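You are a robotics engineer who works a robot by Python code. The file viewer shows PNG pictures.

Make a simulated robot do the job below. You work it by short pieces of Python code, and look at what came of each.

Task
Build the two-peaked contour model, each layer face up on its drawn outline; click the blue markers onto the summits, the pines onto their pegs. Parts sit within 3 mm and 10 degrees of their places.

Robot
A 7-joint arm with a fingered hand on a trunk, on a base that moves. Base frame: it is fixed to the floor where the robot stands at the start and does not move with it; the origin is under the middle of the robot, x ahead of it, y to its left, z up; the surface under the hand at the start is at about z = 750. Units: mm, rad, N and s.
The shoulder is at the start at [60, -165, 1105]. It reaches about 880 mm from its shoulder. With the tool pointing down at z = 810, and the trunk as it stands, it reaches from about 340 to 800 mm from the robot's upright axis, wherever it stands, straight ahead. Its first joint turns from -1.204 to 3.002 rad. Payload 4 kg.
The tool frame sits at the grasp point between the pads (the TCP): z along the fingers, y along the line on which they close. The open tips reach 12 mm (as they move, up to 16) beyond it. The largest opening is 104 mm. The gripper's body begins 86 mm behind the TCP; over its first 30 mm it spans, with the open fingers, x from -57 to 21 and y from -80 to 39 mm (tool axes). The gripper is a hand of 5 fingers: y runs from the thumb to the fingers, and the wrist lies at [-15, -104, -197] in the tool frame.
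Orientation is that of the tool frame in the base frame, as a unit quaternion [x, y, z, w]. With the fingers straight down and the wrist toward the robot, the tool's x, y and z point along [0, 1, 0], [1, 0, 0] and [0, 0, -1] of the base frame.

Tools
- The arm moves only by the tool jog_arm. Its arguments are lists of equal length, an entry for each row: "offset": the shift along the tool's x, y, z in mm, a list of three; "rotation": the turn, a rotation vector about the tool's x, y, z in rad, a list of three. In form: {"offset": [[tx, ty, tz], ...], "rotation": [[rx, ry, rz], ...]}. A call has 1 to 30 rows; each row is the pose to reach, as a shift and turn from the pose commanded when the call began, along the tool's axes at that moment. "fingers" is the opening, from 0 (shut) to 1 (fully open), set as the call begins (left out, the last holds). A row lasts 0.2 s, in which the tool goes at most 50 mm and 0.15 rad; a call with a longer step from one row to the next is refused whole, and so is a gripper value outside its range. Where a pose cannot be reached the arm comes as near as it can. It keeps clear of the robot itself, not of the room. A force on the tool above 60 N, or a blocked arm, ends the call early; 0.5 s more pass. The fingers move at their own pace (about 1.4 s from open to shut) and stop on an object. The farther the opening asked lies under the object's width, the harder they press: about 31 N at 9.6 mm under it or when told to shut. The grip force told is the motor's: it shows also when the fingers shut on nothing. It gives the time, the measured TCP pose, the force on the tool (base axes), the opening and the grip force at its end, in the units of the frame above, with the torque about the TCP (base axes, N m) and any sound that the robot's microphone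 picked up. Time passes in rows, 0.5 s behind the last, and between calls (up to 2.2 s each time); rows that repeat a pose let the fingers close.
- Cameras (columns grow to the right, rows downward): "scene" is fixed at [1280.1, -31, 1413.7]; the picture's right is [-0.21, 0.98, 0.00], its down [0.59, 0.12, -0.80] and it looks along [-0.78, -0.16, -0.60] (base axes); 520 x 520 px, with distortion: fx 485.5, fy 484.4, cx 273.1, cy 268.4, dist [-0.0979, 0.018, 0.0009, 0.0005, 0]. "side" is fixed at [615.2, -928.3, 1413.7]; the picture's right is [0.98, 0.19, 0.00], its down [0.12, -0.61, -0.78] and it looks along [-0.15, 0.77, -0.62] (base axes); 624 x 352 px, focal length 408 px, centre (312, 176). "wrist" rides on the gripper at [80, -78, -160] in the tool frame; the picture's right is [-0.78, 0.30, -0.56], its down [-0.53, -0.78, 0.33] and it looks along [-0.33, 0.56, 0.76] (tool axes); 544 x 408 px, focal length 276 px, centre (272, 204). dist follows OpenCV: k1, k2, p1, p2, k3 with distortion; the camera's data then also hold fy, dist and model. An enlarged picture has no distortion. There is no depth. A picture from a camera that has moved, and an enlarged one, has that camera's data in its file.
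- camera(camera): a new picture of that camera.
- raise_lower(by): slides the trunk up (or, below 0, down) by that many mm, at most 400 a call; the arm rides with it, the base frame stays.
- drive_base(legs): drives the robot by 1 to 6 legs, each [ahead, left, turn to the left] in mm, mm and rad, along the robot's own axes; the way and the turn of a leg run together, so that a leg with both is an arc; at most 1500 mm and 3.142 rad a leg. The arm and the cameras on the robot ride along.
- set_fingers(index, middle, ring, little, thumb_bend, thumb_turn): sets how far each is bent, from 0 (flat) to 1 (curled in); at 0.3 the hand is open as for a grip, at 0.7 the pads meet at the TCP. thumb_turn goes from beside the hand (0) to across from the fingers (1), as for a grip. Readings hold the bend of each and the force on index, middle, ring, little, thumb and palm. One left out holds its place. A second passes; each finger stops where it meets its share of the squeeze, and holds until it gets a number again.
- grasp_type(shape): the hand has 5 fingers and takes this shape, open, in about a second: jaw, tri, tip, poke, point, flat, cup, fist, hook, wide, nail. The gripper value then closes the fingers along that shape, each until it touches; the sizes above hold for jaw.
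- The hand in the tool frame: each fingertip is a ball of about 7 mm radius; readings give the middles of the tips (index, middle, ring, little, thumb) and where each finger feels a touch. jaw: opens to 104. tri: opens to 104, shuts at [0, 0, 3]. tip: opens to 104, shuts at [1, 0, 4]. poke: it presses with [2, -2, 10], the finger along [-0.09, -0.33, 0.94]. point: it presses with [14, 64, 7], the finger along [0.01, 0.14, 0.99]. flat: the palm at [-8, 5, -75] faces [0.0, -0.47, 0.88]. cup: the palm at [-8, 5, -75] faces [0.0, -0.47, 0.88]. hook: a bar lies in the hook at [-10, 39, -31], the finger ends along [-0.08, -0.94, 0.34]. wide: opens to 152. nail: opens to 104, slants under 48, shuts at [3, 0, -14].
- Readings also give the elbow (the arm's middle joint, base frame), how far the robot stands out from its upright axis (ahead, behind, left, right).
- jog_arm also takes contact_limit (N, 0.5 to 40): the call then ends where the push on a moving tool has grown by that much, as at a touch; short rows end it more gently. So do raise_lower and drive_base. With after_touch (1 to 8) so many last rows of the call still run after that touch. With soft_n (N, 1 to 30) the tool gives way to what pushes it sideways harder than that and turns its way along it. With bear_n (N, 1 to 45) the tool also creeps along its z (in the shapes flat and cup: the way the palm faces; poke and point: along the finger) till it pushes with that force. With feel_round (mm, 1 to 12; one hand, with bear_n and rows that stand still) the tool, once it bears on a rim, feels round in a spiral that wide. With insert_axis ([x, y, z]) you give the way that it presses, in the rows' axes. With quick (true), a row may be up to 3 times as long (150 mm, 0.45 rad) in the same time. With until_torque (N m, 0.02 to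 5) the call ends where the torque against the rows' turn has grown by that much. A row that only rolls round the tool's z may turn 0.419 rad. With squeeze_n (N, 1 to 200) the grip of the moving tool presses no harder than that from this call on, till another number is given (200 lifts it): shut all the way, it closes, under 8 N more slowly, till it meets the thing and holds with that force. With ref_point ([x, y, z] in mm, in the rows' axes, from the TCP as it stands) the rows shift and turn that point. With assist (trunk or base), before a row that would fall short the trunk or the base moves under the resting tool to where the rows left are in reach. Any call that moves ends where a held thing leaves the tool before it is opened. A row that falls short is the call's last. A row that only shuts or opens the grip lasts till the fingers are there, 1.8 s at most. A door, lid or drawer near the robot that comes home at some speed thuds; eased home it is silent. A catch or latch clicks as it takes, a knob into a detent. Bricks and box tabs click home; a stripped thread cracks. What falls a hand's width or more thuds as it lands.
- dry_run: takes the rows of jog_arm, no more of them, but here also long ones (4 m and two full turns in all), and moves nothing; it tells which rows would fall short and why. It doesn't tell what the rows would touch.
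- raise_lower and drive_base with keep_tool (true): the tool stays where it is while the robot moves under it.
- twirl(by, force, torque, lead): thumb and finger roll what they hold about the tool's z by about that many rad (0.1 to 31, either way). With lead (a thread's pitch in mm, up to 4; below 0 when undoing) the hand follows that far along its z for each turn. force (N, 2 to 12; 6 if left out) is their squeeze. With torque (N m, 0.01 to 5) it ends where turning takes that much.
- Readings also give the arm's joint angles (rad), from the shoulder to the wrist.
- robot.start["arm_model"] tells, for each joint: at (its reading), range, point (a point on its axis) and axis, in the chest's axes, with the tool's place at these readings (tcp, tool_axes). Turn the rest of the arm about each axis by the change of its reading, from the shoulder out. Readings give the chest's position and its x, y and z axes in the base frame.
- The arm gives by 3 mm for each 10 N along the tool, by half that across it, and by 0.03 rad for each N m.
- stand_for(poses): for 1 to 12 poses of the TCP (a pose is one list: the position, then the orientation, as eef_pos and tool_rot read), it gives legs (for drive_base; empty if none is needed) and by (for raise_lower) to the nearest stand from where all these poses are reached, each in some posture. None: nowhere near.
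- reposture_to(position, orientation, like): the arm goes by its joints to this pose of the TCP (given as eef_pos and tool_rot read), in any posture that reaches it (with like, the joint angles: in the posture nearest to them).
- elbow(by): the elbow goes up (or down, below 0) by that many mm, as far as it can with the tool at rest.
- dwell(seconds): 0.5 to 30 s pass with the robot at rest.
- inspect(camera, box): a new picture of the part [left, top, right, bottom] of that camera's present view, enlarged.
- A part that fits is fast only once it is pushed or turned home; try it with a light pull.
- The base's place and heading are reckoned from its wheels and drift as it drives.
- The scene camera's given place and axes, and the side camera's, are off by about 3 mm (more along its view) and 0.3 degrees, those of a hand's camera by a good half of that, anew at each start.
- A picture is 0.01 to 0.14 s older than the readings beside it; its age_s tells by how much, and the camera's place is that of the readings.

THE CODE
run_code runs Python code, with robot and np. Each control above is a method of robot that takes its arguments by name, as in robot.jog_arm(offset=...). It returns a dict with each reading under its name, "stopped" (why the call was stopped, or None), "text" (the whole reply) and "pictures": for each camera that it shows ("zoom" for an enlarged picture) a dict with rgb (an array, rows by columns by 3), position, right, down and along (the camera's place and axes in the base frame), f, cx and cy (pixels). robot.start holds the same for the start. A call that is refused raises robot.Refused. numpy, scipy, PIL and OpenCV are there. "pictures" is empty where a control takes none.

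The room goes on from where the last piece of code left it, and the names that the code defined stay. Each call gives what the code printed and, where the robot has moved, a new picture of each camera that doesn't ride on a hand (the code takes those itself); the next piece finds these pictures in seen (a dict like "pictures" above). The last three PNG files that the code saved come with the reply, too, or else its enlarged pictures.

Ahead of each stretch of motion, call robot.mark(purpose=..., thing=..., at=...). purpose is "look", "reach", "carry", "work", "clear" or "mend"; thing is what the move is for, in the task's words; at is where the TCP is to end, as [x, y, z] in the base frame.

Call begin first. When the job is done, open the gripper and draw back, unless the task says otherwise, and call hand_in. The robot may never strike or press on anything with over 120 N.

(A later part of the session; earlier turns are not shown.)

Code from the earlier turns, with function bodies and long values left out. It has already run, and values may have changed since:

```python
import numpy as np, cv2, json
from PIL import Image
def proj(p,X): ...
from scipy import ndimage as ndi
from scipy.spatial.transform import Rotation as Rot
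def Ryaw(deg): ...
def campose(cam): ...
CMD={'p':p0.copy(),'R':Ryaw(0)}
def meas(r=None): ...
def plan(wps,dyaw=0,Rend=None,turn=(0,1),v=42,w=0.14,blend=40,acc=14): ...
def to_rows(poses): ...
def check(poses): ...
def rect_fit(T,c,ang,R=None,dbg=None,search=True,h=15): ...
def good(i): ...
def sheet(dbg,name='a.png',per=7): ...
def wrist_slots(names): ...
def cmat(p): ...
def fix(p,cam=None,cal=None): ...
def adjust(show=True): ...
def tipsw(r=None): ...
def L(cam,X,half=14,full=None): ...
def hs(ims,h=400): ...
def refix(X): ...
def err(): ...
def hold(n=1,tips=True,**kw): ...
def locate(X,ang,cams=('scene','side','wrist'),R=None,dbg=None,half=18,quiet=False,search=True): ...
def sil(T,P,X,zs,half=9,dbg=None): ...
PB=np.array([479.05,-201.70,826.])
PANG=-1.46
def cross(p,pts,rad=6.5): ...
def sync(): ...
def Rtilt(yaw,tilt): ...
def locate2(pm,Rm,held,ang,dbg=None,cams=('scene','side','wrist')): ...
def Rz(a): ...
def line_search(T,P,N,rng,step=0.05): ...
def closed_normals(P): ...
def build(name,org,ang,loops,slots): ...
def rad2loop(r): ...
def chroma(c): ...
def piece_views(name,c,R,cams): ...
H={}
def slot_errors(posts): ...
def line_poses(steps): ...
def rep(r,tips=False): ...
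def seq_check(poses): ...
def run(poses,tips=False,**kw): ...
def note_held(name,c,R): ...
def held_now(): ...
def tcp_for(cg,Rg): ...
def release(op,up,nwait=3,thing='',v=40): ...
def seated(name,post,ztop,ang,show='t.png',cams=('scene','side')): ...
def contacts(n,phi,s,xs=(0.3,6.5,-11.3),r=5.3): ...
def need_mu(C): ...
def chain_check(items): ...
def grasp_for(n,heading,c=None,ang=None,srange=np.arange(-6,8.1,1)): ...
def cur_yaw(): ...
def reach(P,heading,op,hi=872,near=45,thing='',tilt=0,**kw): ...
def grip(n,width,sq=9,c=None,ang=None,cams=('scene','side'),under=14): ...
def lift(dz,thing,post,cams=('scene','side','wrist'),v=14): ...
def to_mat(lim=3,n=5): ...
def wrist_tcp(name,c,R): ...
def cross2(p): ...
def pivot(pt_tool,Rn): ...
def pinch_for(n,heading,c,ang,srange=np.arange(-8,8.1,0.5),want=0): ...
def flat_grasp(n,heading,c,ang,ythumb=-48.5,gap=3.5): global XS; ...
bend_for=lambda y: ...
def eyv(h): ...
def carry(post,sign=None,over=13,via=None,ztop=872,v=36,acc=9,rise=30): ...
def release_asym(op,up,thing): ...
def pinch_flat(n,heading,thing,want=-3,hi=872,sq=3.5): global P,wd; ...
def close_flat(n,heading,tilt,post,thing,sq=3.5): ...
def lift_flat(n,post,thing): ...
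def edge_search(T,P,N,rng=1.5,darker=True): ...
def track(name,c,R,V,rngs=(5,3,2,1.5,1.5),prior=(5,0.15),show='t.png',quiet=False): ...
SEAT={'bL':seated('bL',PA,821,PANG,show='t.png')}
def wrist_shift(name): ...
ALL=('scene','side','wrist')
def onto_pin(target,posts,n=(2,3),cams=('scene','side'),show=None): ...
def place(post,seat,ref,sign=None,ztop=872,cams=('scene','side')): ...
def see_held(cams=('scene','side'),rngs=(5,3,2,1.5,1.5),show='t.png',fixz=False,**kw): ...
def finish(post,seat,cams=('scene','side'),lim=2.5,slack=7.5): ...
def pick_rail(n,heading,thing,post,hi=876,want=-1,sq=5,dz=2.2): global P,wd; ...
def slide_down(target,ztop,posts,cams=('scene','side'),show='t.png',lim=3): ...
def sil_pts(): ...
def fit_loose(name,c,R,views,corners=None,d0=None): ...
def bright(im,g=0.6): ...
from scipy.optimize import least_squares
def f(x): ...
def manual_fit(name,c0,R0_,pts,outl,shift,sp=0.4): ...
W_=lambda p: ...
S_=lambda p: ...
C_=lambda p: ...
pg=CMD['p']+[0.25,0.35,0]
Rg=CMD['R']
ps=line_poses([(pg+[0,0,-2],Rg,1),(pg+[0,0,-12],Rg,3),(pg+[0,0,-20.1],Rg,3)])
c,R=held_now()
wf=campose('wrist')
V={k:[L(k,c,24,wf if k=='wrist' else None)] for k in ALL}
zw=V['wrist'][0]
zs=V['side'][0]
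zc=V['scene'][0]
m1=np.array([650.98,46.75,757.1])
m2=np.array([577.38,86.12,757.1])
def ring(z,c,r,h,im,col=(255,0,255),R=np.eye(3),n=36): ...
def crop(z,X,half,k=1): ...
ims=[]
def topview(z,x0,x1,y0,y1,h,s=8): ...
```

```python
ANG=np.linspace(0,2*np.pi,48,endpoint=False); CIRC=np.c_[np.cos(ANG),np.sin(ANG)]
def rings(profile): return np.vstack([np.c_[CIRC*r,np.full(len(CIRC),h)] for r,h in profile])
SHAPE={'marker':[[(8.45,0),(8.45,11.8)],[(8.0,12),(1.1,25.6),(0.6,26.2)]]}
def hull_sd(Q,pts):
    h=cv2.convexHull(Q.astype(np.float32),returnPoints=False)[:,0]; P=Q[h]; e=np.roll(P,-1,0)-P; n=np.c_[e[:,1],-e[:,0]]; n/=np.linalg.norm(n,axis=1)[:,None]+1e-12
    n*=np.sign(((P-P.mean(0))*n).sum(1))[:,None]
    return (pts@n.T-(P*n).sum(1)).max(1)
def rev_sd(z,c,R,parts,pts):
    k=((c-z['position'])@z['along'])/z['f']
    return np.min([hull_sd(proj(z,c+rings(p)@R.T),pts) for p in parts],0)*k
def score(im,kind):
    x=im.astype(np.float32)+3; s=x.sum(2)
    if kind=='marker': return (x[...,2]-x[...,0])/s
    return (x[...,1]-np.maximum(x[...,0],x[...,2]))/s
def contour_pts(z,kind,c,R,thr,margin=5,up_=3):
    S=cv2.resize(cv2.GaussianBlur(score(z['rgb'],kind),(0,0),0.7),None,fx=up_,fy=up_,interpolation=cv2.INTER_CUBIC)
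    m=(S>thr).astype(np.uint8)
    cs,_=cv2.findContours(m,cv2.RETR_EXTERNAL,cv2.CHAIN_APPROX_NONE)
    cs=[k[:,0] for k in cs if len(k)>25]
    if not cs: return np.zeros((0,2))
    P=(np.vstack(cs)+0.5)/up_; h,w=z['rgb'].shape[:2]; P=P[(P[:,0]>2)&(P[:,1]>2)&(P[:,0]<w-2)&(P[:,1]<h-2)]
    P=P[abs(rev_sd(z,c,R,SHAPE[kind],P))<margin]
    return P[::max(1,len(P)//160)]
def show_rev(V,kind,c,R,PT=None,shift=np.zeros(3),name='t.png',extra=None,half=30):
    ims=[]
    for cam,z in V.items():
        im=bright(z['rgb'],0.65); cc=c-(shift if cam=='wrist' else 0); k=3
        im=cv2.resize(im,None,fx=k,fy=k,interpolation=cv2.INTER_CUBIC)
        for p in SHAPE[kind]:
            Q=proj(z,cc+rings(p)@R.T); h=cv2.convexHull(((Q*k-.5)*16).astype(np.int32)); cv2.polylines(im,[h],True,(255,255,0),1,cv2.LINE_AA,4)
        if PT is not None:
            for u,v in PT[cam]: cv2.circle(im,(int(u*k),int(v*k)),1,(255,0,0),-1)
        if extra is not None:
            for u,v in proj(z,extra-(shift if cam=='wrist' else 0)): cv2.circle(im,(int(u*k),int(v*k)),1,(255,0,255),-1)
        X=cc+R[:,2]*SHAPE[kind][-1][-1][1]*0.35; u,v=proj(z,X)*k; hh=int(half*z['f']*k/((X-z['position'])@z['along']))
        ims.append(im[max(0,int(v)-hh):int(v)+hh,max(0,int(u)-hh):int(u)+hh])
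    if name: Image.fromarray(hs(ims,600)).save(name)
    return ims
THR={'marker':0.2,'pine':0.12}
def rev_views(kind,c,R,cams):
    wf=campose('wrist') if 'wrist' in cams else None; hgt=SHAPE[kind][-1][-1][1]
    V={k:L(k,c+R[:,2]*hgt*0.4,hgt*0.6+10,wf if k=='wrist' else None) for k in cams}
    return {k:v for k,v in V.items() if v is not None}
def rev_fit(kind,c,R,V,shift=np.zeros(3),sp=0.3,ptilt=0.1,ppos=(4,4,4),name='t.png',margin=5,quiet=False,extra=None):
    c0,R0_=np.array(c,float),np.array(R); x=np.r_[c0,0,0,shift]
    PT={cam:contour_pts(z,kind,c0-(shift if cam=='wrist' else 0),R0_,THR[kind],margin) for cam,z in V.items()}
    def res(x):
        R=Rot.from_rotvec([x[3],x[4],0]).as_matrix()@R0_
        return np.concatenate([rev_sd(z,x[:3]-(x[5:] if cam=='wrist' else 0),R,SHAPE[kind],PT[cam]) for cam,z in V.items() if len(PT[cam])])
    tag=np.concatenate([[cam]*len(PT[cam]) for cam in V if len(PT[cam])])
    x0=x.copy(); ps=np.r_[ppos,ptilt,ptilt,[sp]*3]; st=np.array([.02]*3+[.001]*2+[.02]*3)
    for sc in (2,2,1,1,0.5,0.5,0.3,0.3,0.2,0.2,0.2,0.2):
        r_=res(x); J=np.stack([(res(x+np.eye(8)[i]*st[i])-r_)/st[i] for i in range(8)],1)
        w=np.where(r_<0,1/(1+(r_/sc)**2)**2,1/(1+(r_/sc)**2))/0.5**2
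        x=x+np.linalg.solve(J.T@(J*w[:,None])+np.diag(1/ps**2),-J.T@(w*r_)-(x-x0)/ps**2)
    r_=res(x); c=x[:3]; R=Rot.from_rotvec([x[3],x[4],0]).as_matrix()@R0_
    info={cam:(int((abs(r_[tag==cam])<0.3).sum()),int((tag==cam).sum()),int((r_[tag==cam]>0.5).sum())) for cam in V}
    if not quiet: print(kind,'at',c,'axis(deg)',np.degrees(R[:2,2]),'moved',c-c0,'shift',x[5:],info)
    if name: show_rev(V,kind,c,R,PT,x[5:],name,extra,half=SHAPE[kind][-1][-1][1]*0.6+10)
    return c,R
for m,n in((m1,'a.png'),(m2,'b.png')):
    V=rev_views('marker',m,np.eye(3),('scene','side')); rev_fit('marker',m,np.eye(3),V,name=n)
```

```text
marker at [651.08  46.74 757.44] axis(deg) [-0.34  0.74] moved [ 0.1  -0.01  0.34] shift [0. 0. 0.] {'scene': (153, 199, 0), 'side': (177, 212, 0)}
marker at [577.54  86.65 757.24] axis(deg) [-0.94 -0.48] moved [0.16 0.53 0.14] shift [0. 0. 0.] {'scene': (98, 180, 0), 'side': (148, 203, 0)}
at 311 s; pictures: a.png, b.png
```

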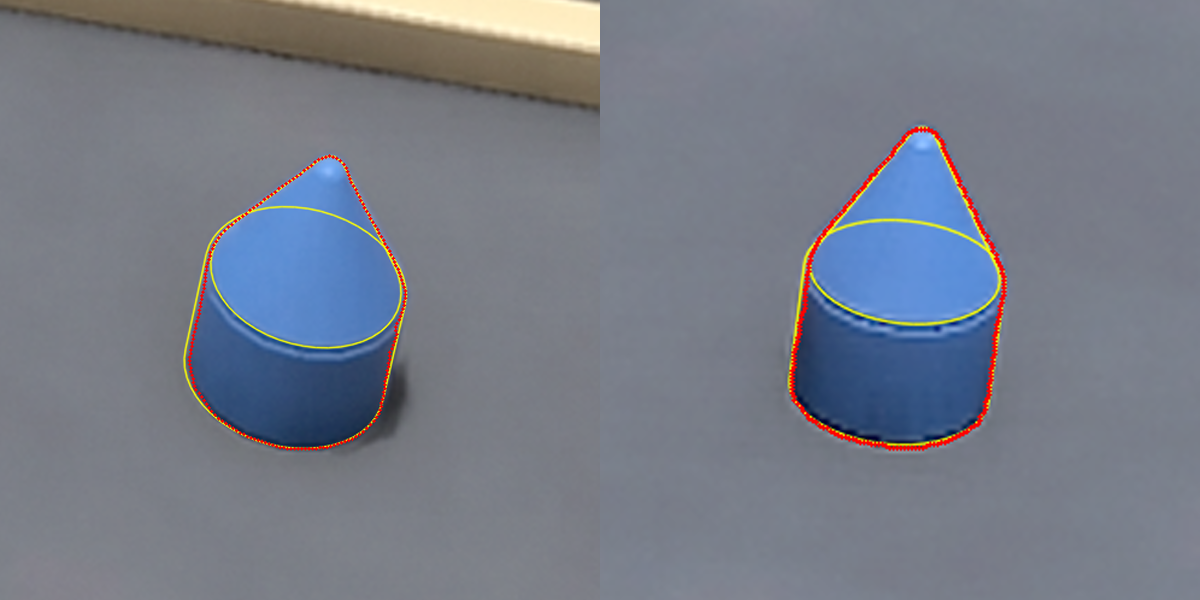

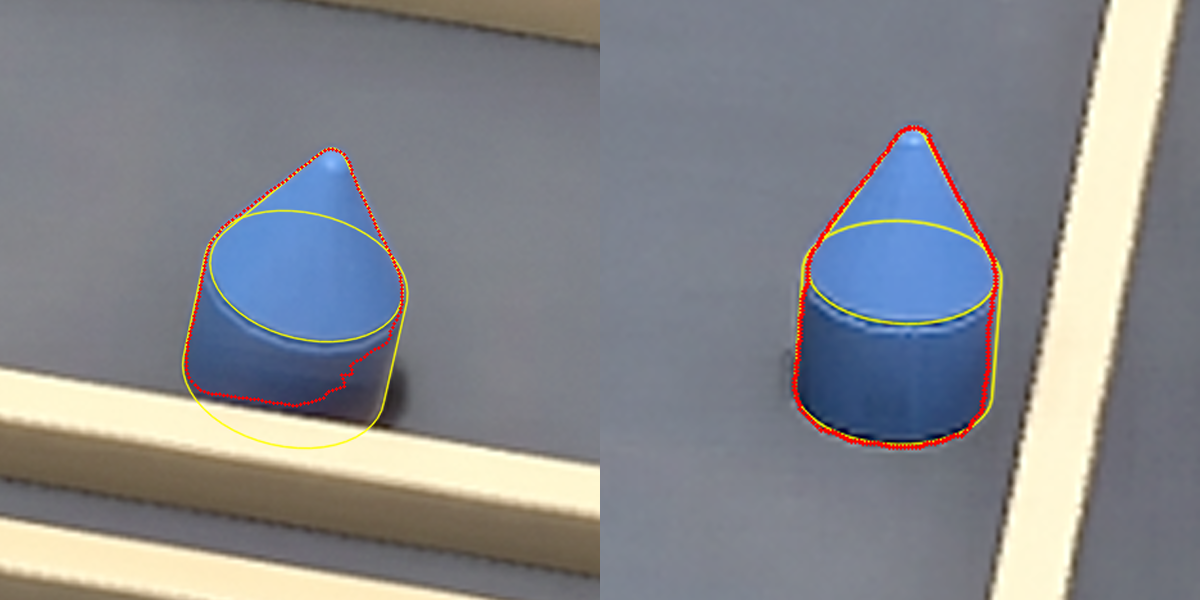

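```python
def tri_at(c,heading,z,dy=1.45,dx=0.3):
    R=Ryaw(heading); p=np.array(c,float)-dx*R[:,0]-dy*R[:,1]; p[2]=z; return p
m1=np.array([651.0,46.7,757.1])
r=reach(tri_at(m1,0,770.8),0,35/104,hi=870,thing='blue marker')
V=rev_views('marker',m1,np.eye(3),ALL)
p,R=meas(); print('tips',tipsw()[[0,1,4]]-m1-(p-CMD['p']))
c,R=rev_fit('marker',m1,np.eye(3),V,sp=2,name='a.png')
```

```text
t 314.4 pos [650.   45.5 772.2] yaw 0.32 zax [0.0, -0.16] cmd-meas [-0.45  0.9  -1.4 ] F [0.2, 0.0, 3.3]  T [-0.03, 0.03, 0.01] w 34.9 g 0.0 stop None
    tips [[9.2, 24.3, 4.2], [-8.4, 23.9, 4.6], [-25.1, -6.6, -56.1], [-37.8, -7.1, -62.2], [0.6, -25.5, 3.6]] ff [0.0, 1.6, 0.0, 0.0, 1.8, 0.0] touch [None, [-12.4, 22.8, 11.3], None, None, [3.8, -28.8, 11.9]]
tips [[ 22.8    9.03   9.47]
 [ 22.5   -8.58   9.12]
 [-26.95   0.15  10.1 ]]
marker at [651.51  46.66 757.38] axis(deg) [-1.03 -1.04] moved [ 0.51 -0.04  0.28] shift [ 1.74 -0.36  0.17] {'scene': (0, 0, 0), 'side': (165, 232, 16), 'wrist': (84, 171, 0)}
at 314 s; pictures: scene, side, a.png
```

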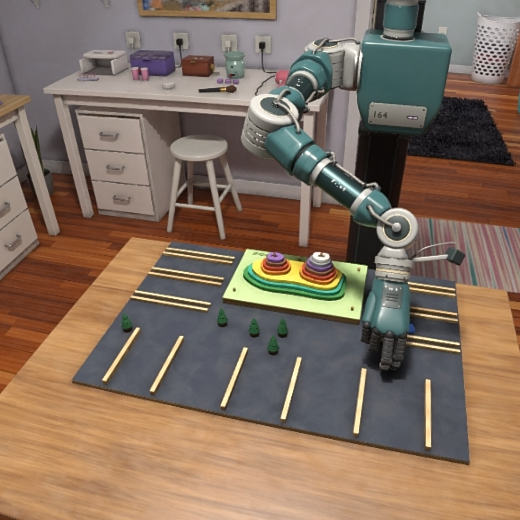

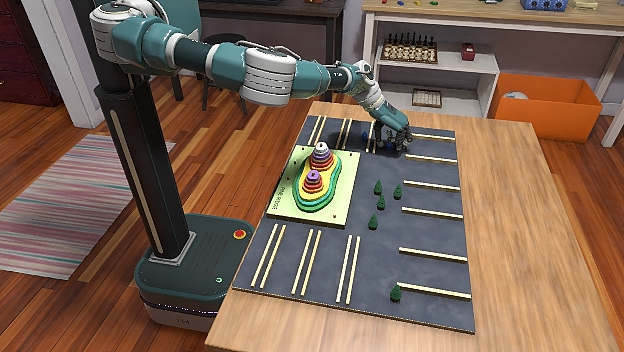

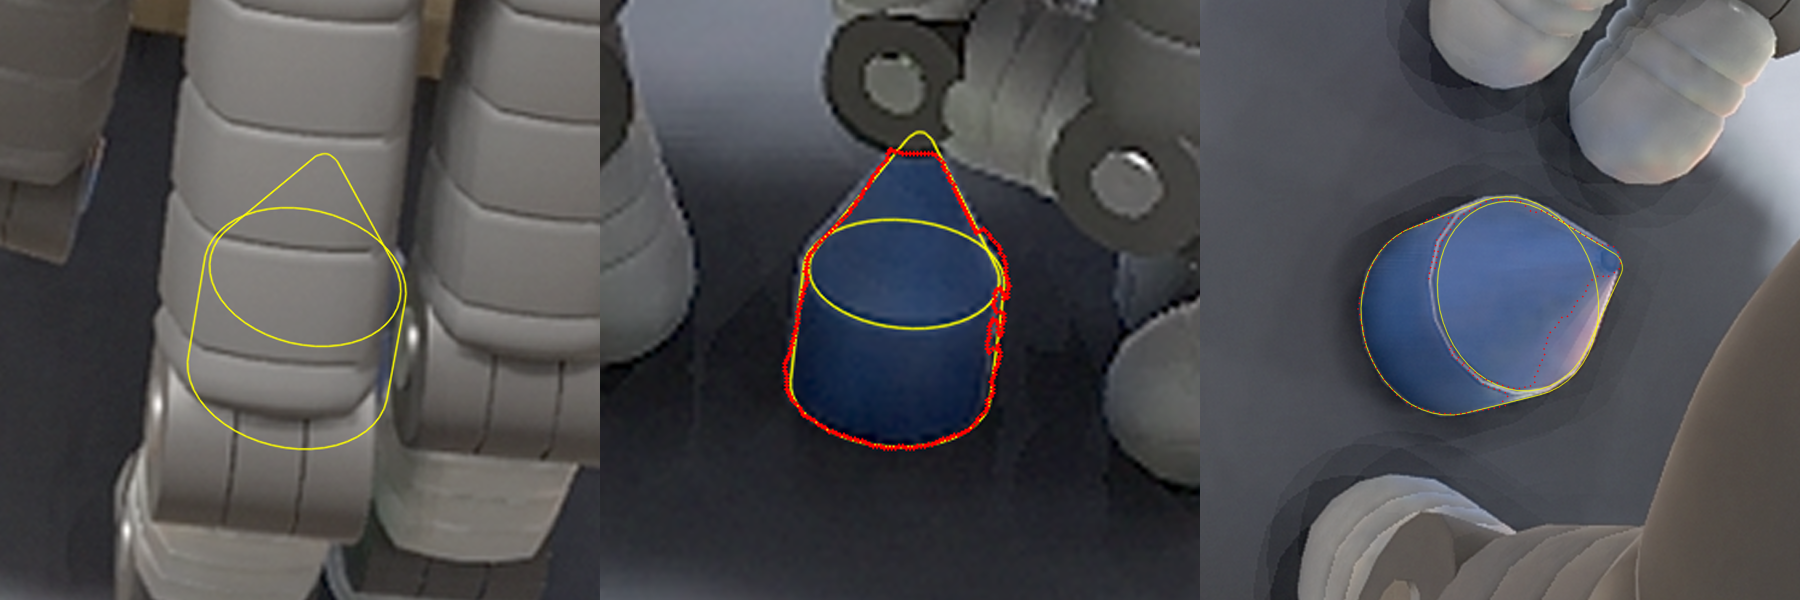

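```python
pg=CMD['p']+[-0.8,0,1.0]
r=run([(pg,CMD['R'])]*5,fingers=0.0,squeeze_n=8,tips=True)
V=rev_views('marker',m1,np.eye(3),('side','wrist'))
c,R=rev_fit('marker',m1,np.eye(3),V,shift=np.array([0.9,0.5,0]),sp=1.2,name='a.png')
```

```text
t 315.8 pos [648.9  45.9 771.8] yaw 0.32 zax [-0.08, -0.08] cmd-meas [-0.15  0.5   0.  ] F [0.3, 0.3, 3.0] [-1.18, -0.27, 3.4] T [0.03, 0.01, -0.01] w 7.3 g 5.1 stop None
    tips [[9.6, 10.1, 4.8], [-7.8, 8.2, 4.2], [-25.1, -6.6, -56.1], [-37.8, -7.1, -62.2], [0.1, -17.9, 3.2]] ff [2.5, 0.9, 0.0, 0.0, 3.1, 0.0] touch [[6.0, 7.7, 7.3], [-4.1, 3.6, 3.6], None, None, [1.9, -13.0, 6.4]]
marker at [648.67  48.09 757.73] axis(deg) [0.93 1.45] moved [-2.33  1.39  0.63] shift [-0.3  -0.16 -0.95] {'side': (90, 185, 7), 'wrist': (14, 161, 44)}
at 316 s; pictures: scene, side, a.png
```

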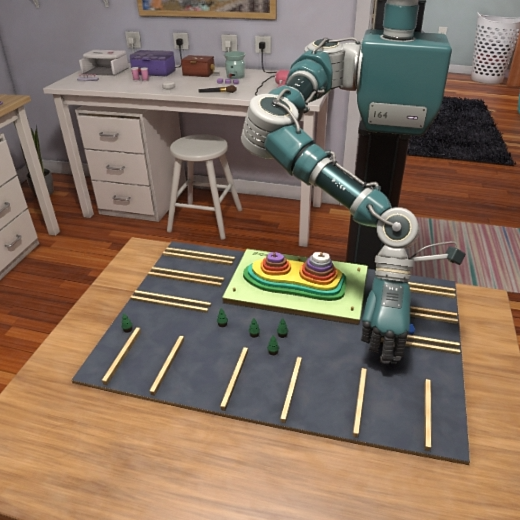

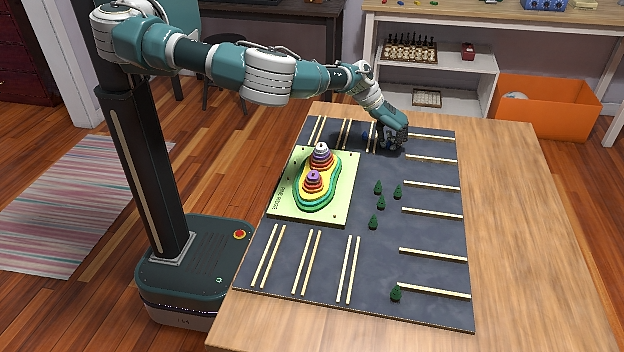

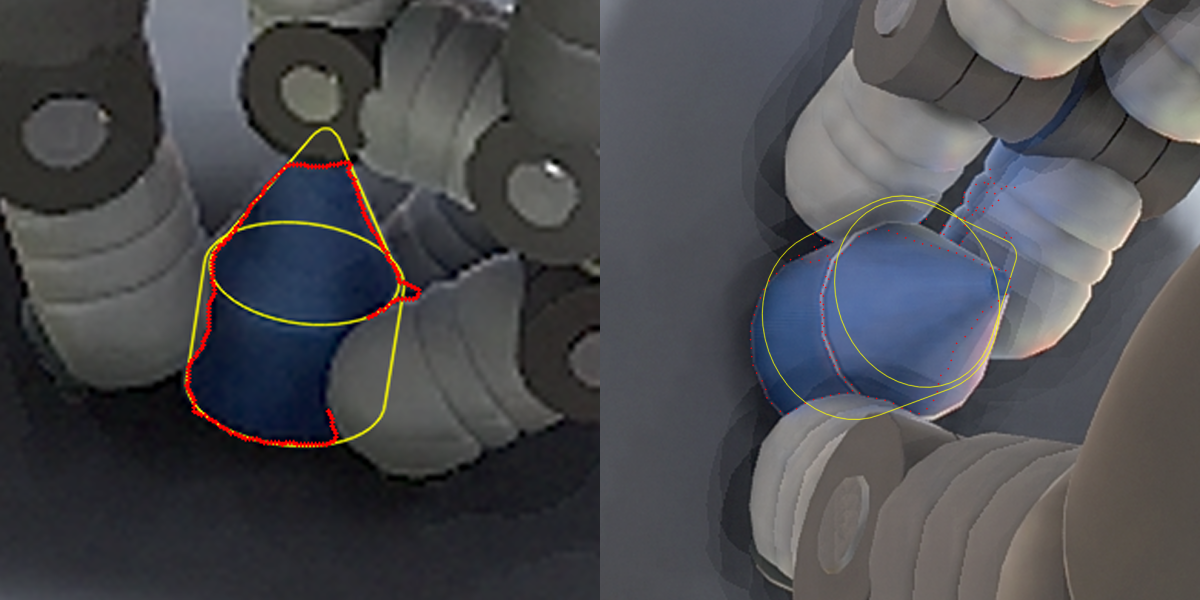

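```python
robot.mark(purpose='carry',thing='blue marker',at=[482,-104,860])
p0=CMD['p'].copy()
r=run(line_poses([(p0+[0,0,3],CMD['R'],1),(p0+[0,0,9],CMD['R'],1),(p0+[0,0,18],CMD['R'],1)]),tips=True)
c0=np.array([647,47.5,757.1+17.5])
V=rev_views('marker',c0,np.eye(3),('side','wrist'))
THR['marker']=0.2
cw,Rw=rev_fit('marker',c0,np.eye(3),{'wrist':V['wrist']},sp=0.01,name='a.png',ptilt=0.1,ppos=(6,6,6))
p,R=meas(); print('in tool (wrist only)',R.T@(cw-p),np.degrees((R.T@Rw[:,2])[:2]))
cs,Rs=rev_fit('marker',c0,np.eye(3),{'side':V['side']},name='b.png',ppos=(6,1,6))
```

```text
t 316.9 pos [649.   46.2 788. ] yaw 0.32 zax [-0.08, -0.24] cmd-meas [-0.25  0.2   1.8 ] F [0.1, 0.0, 0.2]  T [0.0, -0.01, -0.02] w 6.9 g 8.1 stop None
    tips [[8.2, 10.8, 3.6], [-7.8, 8.2, 4.2], [-25.1, -6.7, -63.9], [-36.3, -6.9, -68.8], [0.4, -13.9, 3.3]] ff [4.1, 4.7, 0.1, 0.0, 8.2, 0.1] touch [[7.0, 6.6, 4.2], [-3.9, 4.2, 3.7], None, None, [1.4, -9.7, 3.2]]
marker at [650.    47.33 772.46] axis(deg) [ 4.26 -0.74] moved [ 3.   -0.17 -2.14] shift [-0.  0.  0.] {'wrist': (75, 169, 7)}
in tool (wrist only) [ 1.19  1.02 15.54] [-1.01  4.17]
marker at [649.08  47.6  775.57] axis(deg) [ 4.26 -0.35] moved [2.08 0.1  0.97] shift [0. 0. 0.] {'side': (118, 197, 0)}
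at 317 s; pictures: scene, side, a.png, b.png
```

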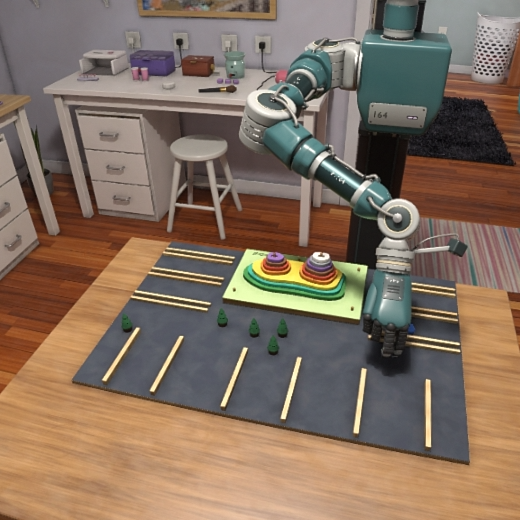

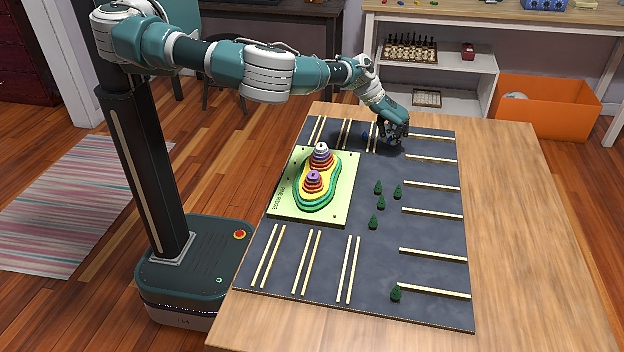

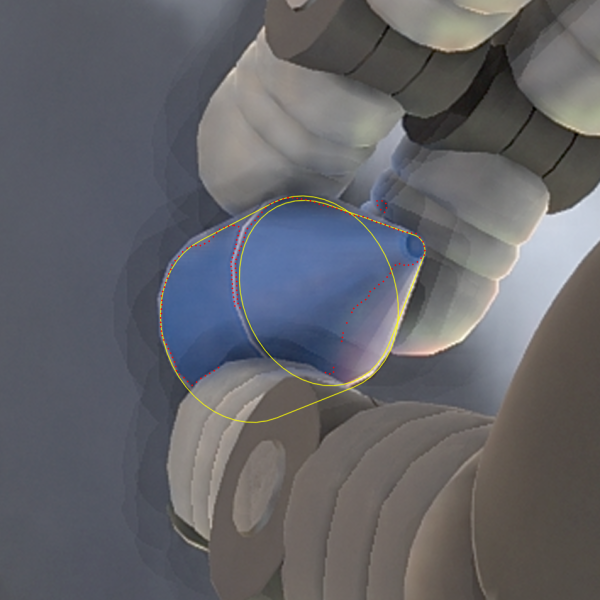

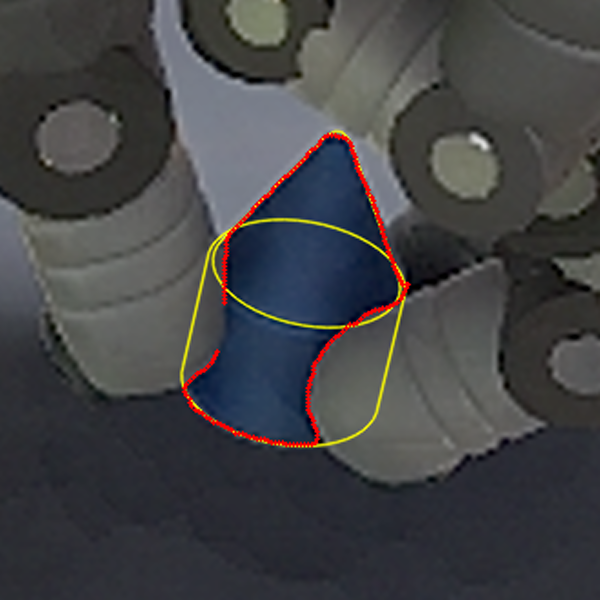

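```python
c,R=rev_fit('marker',cs,Rs,V,shift=cs-cw,sp=2,name=None); note_held('marker',c,R); print(H['c'],H['R'][:,2])
PINS={'A':np.array([481.53,-104.43,845.]),'B':np.array([479.05,-201.70,829.]),'k1':np.array([408.1,-159.9,773.2]),'k2':np.array([409.68,-92.82,773.2]),'k3':np.array([417,-26,773.2]),'k4':np.array([548,-27,773.2]),'k5':np.array([542,-273,773.2])}
ZP={}
rows=[]
for cam in('scene','side'):
    ims=[]
    for k,P in PINS.items():
        z=L(cam,P+[0,0,4],12); ZP[k,cam]=z
        K=8; u,v=proj(z,P+[0,0,4]); d=(P-z['position'])@z['along']; hh=int(11*z['f']/d)
        im=cv2.resize(z['rgb'],None,fx=K,fy=K,interpolation=cv2.INTER_CUBIC)
        Q=proj(z,P+rings([(2.5,0),(2.5,7),(1.7,8)])); h=cv2.convexHull(((Q*K-.5)*16).astype(np.int32)); cv2.polylines(im,[h],True,(255,0,255),1,cv2.LINE_AA,4)
        ims.append(cv2.resize(im[int(v*K)-hh*K:int(v*K)+hh*K,int(u*K)-hh*K:int(u*K)+hh*K],(300,300),interpolation=cv2.INTER_AREA))
    rows.append(np.hstack(ims))
Image.fromarray(np.vstack(rows)).save('a.png')
```

```text
marker at [649.01  47.78 775.53] axis(deg) [ 4.45 -0.82] moved [-0.06  0.18 -0.04] shift [-1.07  0.55  3.35] {'side': (119, 196, 0), 'wrist': (73, 181, 8)}
[ 1.38  0.26 14.27] [-0.01  0.08 -1.  ]
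at 317 s; pictures: none, as the robot has not moved
```

View /workdir/runs/start0/a.png

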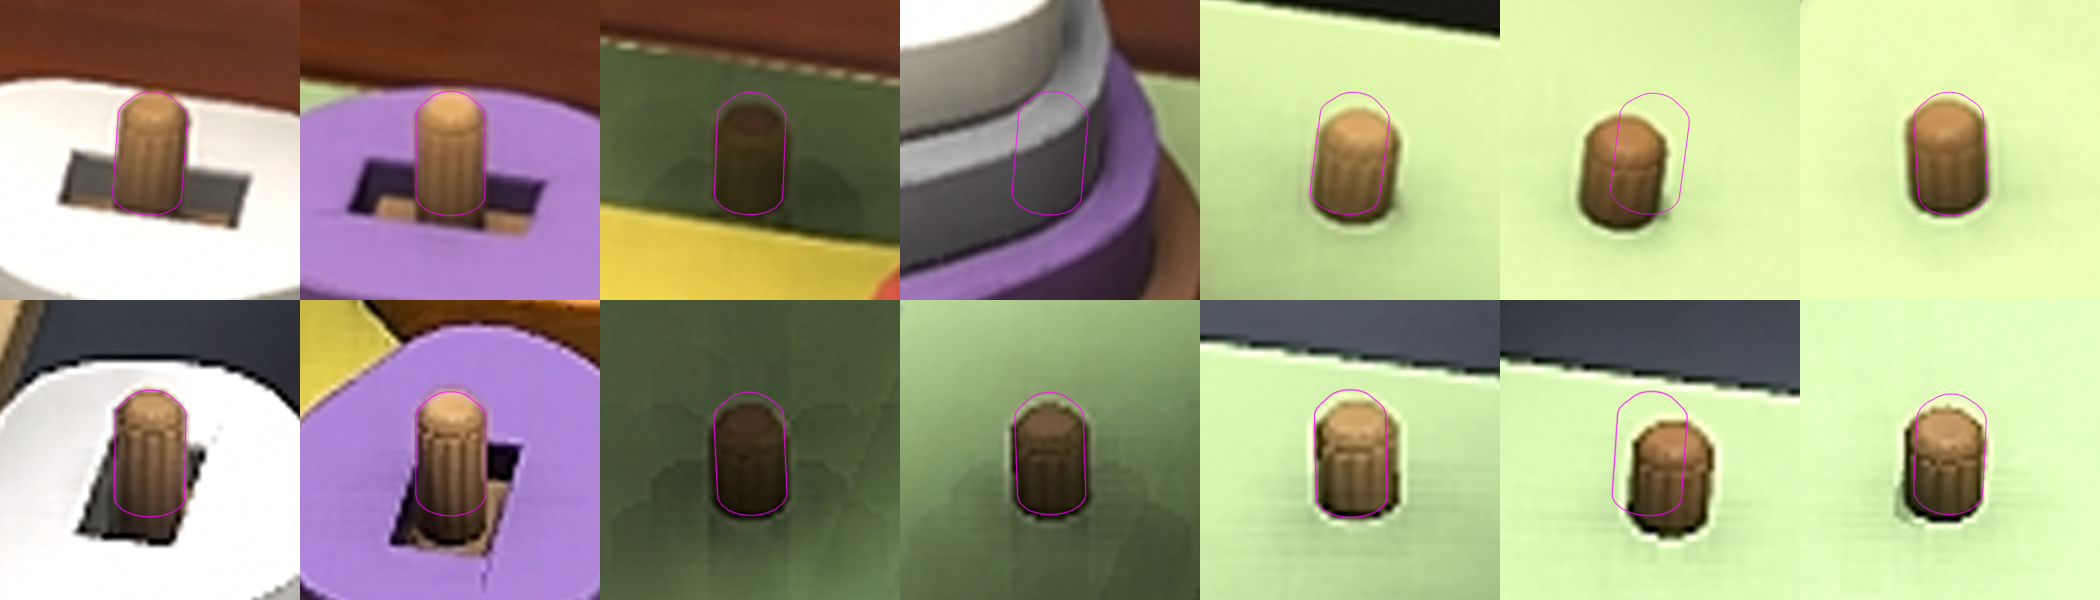

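```python
def peg_pts(z,P):
    x=z['rgb'].astype(np.float32); g=cv2.resize(cv2.GaussianBlur(x[...,1],(0,0),0.5),None,fx=4,fy=4,interpolation=cv2.INTER_CUBIC)
    u,v=proj(z,P+[0,0,3.5])*4; k=z['f']*4/((P-z['position'])@z['along']); out=[]
    for a in np.linspace(0,2*np.pi,60,endpoint=False):
        t=np.arange(1.0,9,0.02)*k; pr=ndi.map_coordinates(g,[v+t*np.sin(a)-.5,u+t*np.cos(a)-.5],order=1)
        bg=np.median(pr[-60:]); d=np.gradient(ndi.gaussian_filter1d(pr,4)); i=d[:300].argmax(); out.append([(u+t[i]*np.cos(a))/4,(v+t[i]*np.sin(a))/4])
    return np.array(out)
PINS['k4']=np.array([549.3,-29,773.2]); PINS['k3']=np.array([417.6,-25.6,773.2])
for k in('k1','k2','k3','k4','k5'):
    cams=[cm for cm in('scene','side') if not(k=='k2' and cm=='scene')]
    PT={cm:peg_pts(ZP[k,cm],PINS[k]) for cm in cams}
    def f(x): return np.r_[np.concatenate([rev_sd(ZP[k,cm],x[:3],np.eye(3),[[(x[3]-0.1,0),(x[3],0.3),(x[3],x[4]-1),(x[3]-0.9,x[4])]],PT[cm]) for cm in cams]),(x[2]-773.2)*(3 if len(cams)==1 else 0.01)]
    s=least_squares(f,np.r_[PINS[k],2.85,7],loss='cauchy',f_scale=0.15,diff_step=1e-5,x_scale=1); print(k,s.x,(abs(s.fun)<0.2).mean()); PINS[k]=s.x[:3]
for k in PINS: print(k,Rz(PANG).T@(PINS[k]-PINS['k1']))
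```

```text
k1 [ 407.96 -159.82  772.71    2.79    7.24] 0.8347107438016529
k2 [409.79 -93.27 773.2    2.83   7.16] 1.0
k3 [417.33 -25.43 772.79   2.95   6.95] 0.9917355371900827
k4 [549.78 -28.77 773.02   2.94   6.91] 0.9917355371900827
k5 [ 541.65 -273.4   772.91    2.9     7.03] 1.0
A [72.14 57.25 72.29]
B [ 72.14 -40.05  56.29]
k1 [0. 0. 0.]
k2 [ 0.14 66.58  0.49]
k3 [  5.94 134.59   0.07]
k4 [138.44 134.62   0.31]
k5 [ 136.54 -110.13    0.2 ]
at 317 s; pictures: none, as the robot has not moved
```

```python
PINS['k2']=np.array([409.8,-93.1,773.0])
for k in('k1','k3','k4','k5'): PINS[k][2]=773.0
PINS['A']=np.array([481.53,-104.43,845.1]); PINS['B']=np.array([479.05,-201.70,829.1])
def upright(R):
    a=R[:,2]; ax=np.cross(a,[0,0,1.]); s=np.linalg.norm(ax)
    return Rot.from_rotvec(ax/max(s,1e-9)*np.arcsin(s)).as_matrix()
def tcp_upright(cg,dyaw=0,gain=1.0):
    c,R=held_now(); D=Rz(dyaw)@Rot.from_rotvec(Rot.from_matrix(upright(R)).as_rotvec()*gain).as_matrix()
    return np.array(cg)+D@(CMD['p']-c),D@CMD['R']
def carry_rev(pin,top,dyaw=0,zt=None,rise=25,v=38,acc=9,via=None,gap=4,turn=(0.05,0.85)):
    pg,Rg=tcp_upright(pin+[0,0,top+gap],dyaw)
    zt=pg[2]+14 if zt is None else zt; d=pg-CMD['p']; d[2]=0; u=d/np.linalg.norm(d)
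    wps=[np.r_[CMD['p'][:2]+u[:2]*min(rise,np.linalg.norm(d)*0.3),zt+3]]+([] if via is None else via)+[np.r_[pg[:2],zt],pg]
    ps=plan(wps,dyaw=dyaw,Rend=Rg,turn=turn,blend=[45]*(len(wps)-2)+[max(8,zt-pg[2]-3)],v=v,w=0.146,acc=acc)
    ck=check(ps); assert 'every row' in ck,ck
    return run(ps,tips=True)
def see_rev(pin,ref,cams=ALL,name='a.png',top=8,pr=2.5,sp=0.3,shift=None,ppos=(3,3,3),ptilt=0.06):
    kind=H['name']; c,R=held_now()
    sh=wrist_shift(ref) if shift is None else shift
    V=rev_views(kind,c,R,cams)
    c,R=rev_fit(kind,c,R,V,shift=sh,sp=sp,name=name,ppos=ppos,ptilt=ptilt,extra=pin+rings([(pr,0),(pr,top-1),(pr-0.9,top)]))
    note_held(kind,c,R); print('   base minus pin foot',c-pin,'in tool',H['c'],np.degrees(H['R'][:2,2])); return c,R
r=carry_rev(PINS['A'],8,rise=50)
c,R=see_rev(PINS['A'],'white')
```

```text
t 319.7 pos [ 479.8 -104.9  871.9] yaw 0.12 zax [4.37, -1.13] cmd-meas [ 0.36 -0.71 -0.58] F [0.2, -0.7, 0.6]  T [-0.02, -0.02, 0.01] w 6.9 g 8.4 stop None
    tips [[8.2, 10.8, 3.6], [-7.9, 7.4, 4.7], [-25.6, -4.7, -65.3], [-37.0, -5.3, -69.8], [0.4, -13.9, 3.3]] ff [4.3, 4.5, 0.0, 0.1, 8.1, 0.0] touch [[6.7, 5.8, 4.2], [-3.5, 4.6, 4.2], None, None, [1.0, -9.0, 3.0]]
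white at [ 482.46 -105.18  844.4 ] yaw -2.32 normal(deg) [ 0.97 -0.44] moved [ 1.5  -1.2  -0.56] {'wrist': (77, 116, 0.1)}
marker at [ 481.26 -102.36  856.46] axis(deg) [-2.25 -0.04] moved [-0.27  2.07 -0.64] shift [-1.49  1.32  0.51] {'scene': (24, 233, 0), 'side': (74, 168, 0), 'wrist': (20, 162, 0)}
   base minus pin foot [-0.27  2.07 11.36] in tool [ 3.46 -0.06 14.85] [-0.86  2.2 ]
at 320 s; pictures: scene, side, a.png
```

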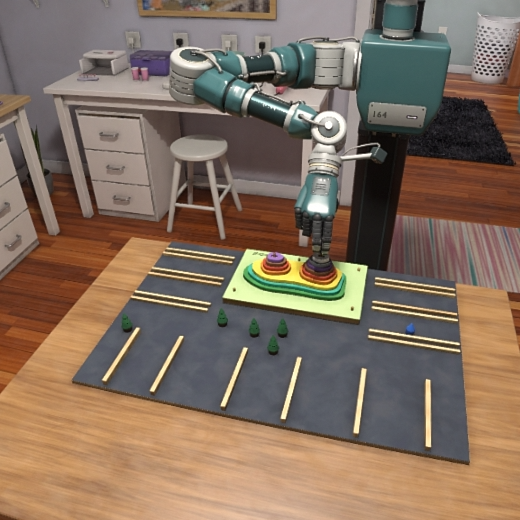

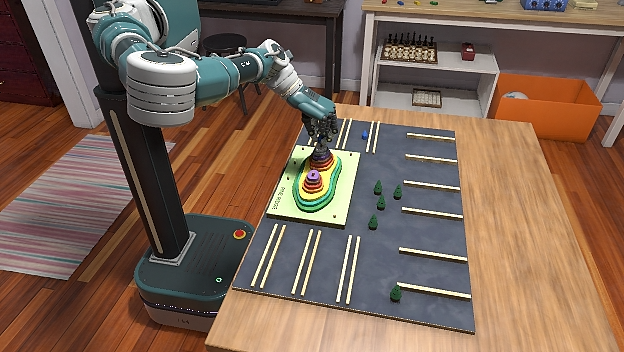

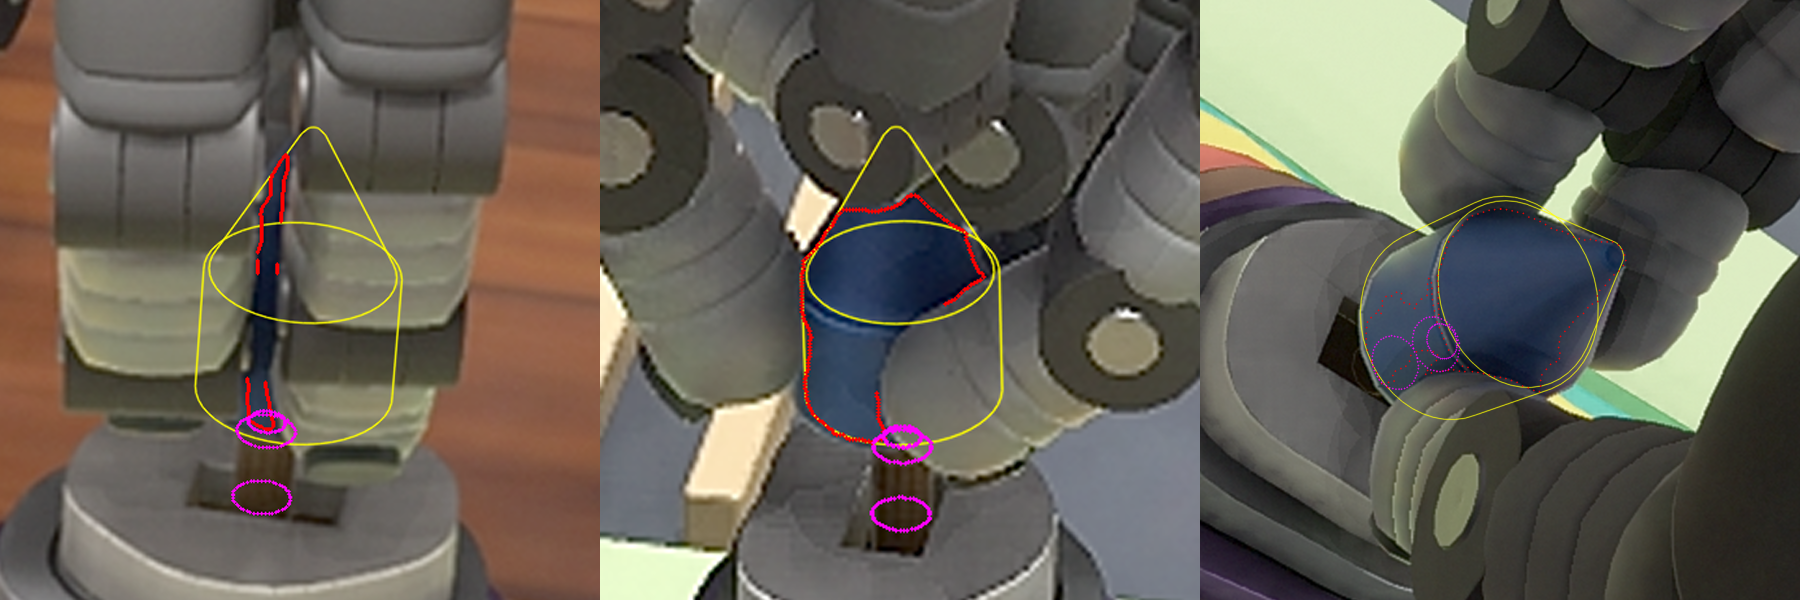

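```python
def sil_points(z,c,R,parts,n=140):
    out=[]
    for i,p in enumerate(parts):
        Q=proj(z,c+rings(p)@R.T); h=cv2.convexHull(Q.astype(np.float32),returnPoints=False)[:,0]; P=Q[h]; P=np.vstack([P,P[:1]])
        s=np.r_[0,np.cumsum(np.linalg.norm(np.diff(P,axis=0),axis=1))]; k=((c-z['position'])@z['along'])/z['f']
        t=np.arange(0,s[-1],0.55/k); f=lambda t:np.stack([np.interp(t%s[-1],s,P[:,j]) for j in(0,1)],-1)
        X=f(t); T=f(t+0.3/k)-f(t-0.3/k); N=np.c_[T[:,1],-T[:,0]]; N/=np.linalg.norm(N,axis=1)[:,None]; N*=np.sign(((X-P.mean(0))*N).sum(1))[:,None]
        ok=rev_sd(z,c,R,parts,X)>-0.05; out.append(np.c_[X,N][ok])
    o=np.vstack(out); return o[:,:2],o[:,2:],k
INTHR={'marker':0.09,'pine':0.05}
def edge_pts(z,kind,c,R,rng):
    X,N,k=sil_points(z,c,R,SHAPE[kind]); t=np.arange(-rng-1.6,rng+1.6,0.08); U=X[:,None]+N[:,None]*t[None,:,None]/k
    im=np.sqrt(z['rgb'].astype(np.float32)); pr=cv2.remap(im,(U[...,0]-.5).astype(np.float32),(U[...,1]-.5).astype(np.float32),cv2.INTER_LINEAR)
    sg=max(1.5,0.6*k/0.08); g=np.linalg.norm(ndi.gaussian_filter1d(pr,sg,axis=1,order=1),axis=2)*sg*2.5
    sc=score(pr**2,kind); m=int(0.45/0.08); m2=int(1.3/0.08)
    cs=np.cumsum(np.c_[np.zeros(len(X)),sc],1); idx=np.arange(m2,len(t)-m2)
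    ins=(cs[:,idx-m]-cs[:,idx-m2])/(m2-m); outs=(cs[:,idx+m2]-cs[:,idx+m])/(m2-m)
    G=g[:,idx]; pk=(G>=g[:,idx-1])&(G>=g[:,idx+1])
    val=np.where(pk&(ins>INTHR[kind])&(ins-outs>0.04)&(abs(t[idx])<=rng),G*np.exp(-0.5*(t[idx]/(rng*1.2))**2),0); j=val.argmax(1); ok=val.max(1)>0.5
    return (X+N*t[idx][j][:,None]/k)[ok]
def rev_fit(kind,c,R,V,shift=np.zeros(3),sp=0.3,ptilt=0.1,ppos=(4,4,4),name='t.png',rngs=(3,2,1.2,0.8),quiet=False,extra=None):
    c0,R0_=np.array(c,float),np.array(R); x=np.r_[c0,0,0,shift]; x0=x.copy(); ps=np.r_[ppos,ptilt,ptilt,[sp]*3]; st=np.array([.02]*3+[.001]*2+[.02]*3)
    pose=lambda x,cam:(x[:3]-(x[5:] if cam=='wrist' else 0),Rot.from_rotvec([x[3],x[4],0]).as_matrix()@R0_)
    for rng in rngs:
        PT={cam:edge_pts(z,kind,*pose(x,cam),rng) for cam,z in V.items()}
        res=lambda x: np.concatenate([rev_sd(z,*pose(x,cam),SHAPE[kind],PT[cam]) for cam,z in V.items() if len(PT[cam])])
        tag=np.concatenate([[cam]*len(PT[cam]) for cam in V if len(PT[cam])])
        for sc in np.array([0.6,0.4,0.3,0.25])*rng:
            r_=res(x); J=np.stack([(res(x+np.eye(8)[i]*st[i])-r_)/st[i] for i in range(8)],1)
            w=np.where(r_<0,1/(1+(r_/sc)**2)**2,1/(1+(r_/sc)**2))/np.where(tag=='wrist',0.3,0.5)**2
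            x=x+np.linalg.solve(J.T@(J*w[:,None])+np.diag(1/ps**2),-J.T@(w*r_)-(x-x0)/ps**2)
    r_=res(x); c,R=pose(x,None)
    info={cam:(int((abs(r_[tag==cam])<0.25).sum()),int((tag==cam).sum())) for cam in V}
    if not quiet: print(kind,'at',c,'axis(deg)',np.degrees(R[:2,2]),'moved',c-c0,'shift',x[5:],info)
    if name: show_rev(V,kind,c,R,PT,x[5:],name,extra,half=SHAPE[kind][-1][-1][1]*0.6+10)
    return c,R
for n in('white','gray','pL','bL'):
    try: print(wrist_shift(n))
    except Exception as e: print(n,'not seen')
c0=PINS['A']+[0,0,12]
V=rev_views('marker',c0,np.eye(3),('side','wrist'))
c,R=rev_fit('marker',c0,np.eye(3),V,shift=np.array([0.4,-0.3,-0.6]),sp=1,name='a.png',extra=PINS['A']+rings([(2.5,0),(2.5,7),(1.6,8)]))
```

```text
white at [ 482.54 -105.24  844.23] yaw -2.32 normal(deg) [ 0.97 -0.44] moved [ 1.58 -1.26 -0.73] {'wrist': (80, 117, 0.1)}
[-1.58  1.26  0.73]
gray at [ 479.65 -102.77  841.81] yaw 177.93 normal(deg) [-0.15 -0.11] moved [-1.83  1.92  4.72] {'wrist': (54, 74, 0.11)}
[ 1.83 -1.92 -4.72]
pL at [ 481.78 -104.82  831.03] yaw -1.23 normal(deg) [-0.12  0.  ] moved [0.16 0.16 1.8 ] {'wrist': (56, 74, 0.08)}
[-0.16 -0.16 -1.8 ]
bL at [ 481.59 -105.41  822.4 ] yaw -1.29 normal(deg) [ 0.01 -0.05] moved [-0.31 -0.47  1.29] {'wrist': (32, 37, 0.12)}
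[ 0.31  0.47 -1.29]
marker at [ 480.2  -103.66  857.07] axis(deg) [0.18 0.3 ] moved [-1.33  0.77 -0.03] shift [-0.16 -0.62 -0.92] {'side': (39, 55), 'wrist': (56, 82)}
at 320 s; pictures: a.png
```

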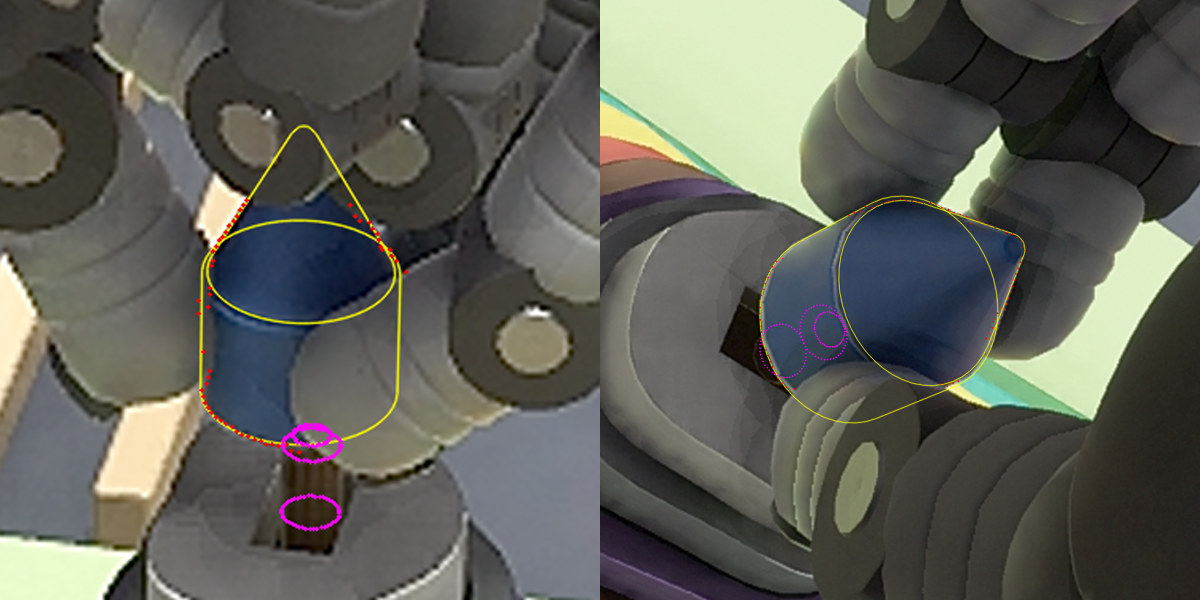

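```python
note_held('marker',np.array([480.2,-103.4,857.0]),R)
robot.mark(purpose='work',thing='blue marker onto the tall summit',at=[481,-107,859])
c,R=held_now(); d=PINS['A']-c; pg=CMD['p']+[d[0],d[1],0]; Rg=CMD['R']
ps=line_poses([(pg+[0,0,-1.5],Rg,2),(pg+[0,0,d[2]],Rg,5)])
r=run(ps,contact_limit=3,tips=True); print(r['text'][:400])
c,R=held_now(); print('base above the summit',c-PINS['A'])
V=rev_views('marker',c,R,('side','wrist'))
c,R=rev_fit('marker',c,R,V,shift=CMD['p']-meas()[0],sp=1,name='a.png',extra=PINS['A']+rings([(2.5,0),(2.5,7),(1.6,8)]))
```

```text
t 321.5 pos [ 482.  -108.2  860. ] yaw 0.12 zax [4.37, -1.13] cmd-meas [-0.51  1.56 -0.58] F [0.7, 0.6, 2.3]  T [0.02, 0.03, -0.01] w 6.2 g 8.4 stop None
   ** heard snap
    tips [[7.9, 10.2, 3.8], [-7.9, 7.4, 4.7], [-24.3, -4.1, -63.8], [-37.0, -5.3, -69.8], [0.0, -14.9, 3.2]] ff [5.3, 4.5, 0.0, 0.0, 7.2, 0.1] touch [[6.3, 6.0, 3.5], [-4.7, 3.9, 4.8], None, None, [1.3, -9.5, 2.7]]
time_s: 321.5
eef_pos: [482.0, -108.2, 860.0]
tool_rot: [0.706, 0.707, 0.02, 0.034]
force: [0.7, 0.6, 2.3]
torque: [0.02, 0.03, -0.01]
width: 6.2
gripper_force: 8.4
shape: tri
bend: [0.67, 0.7, 1.0, 1.0, 0.65, 1.0]
finger forces: [5.3, 4.5, 0.0, 0.0, 7.2, 0.1]
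fingertips: [[7.9, 10.2, 3.8], [-7.9, 7.4, 4.7], [-24.3, -4.1, -63.8], [-37.0, -5.3, -69.8], [0.0, -14.9, 3.2]]
touch: [[6.3, 6.0, 3.5], [-
base above the summit [0. 0. 0.]
marker at [ 480.6  -102.15  845.58] axis(deg) [ 0.72 -0.96] moved [-0.93  2.28  0.48] shift [-0.75  1.05 -0.85] {'side': (25, 58), 'wrist': (66, 83)}
at 322 s; pictures: scene, side, a.png
```

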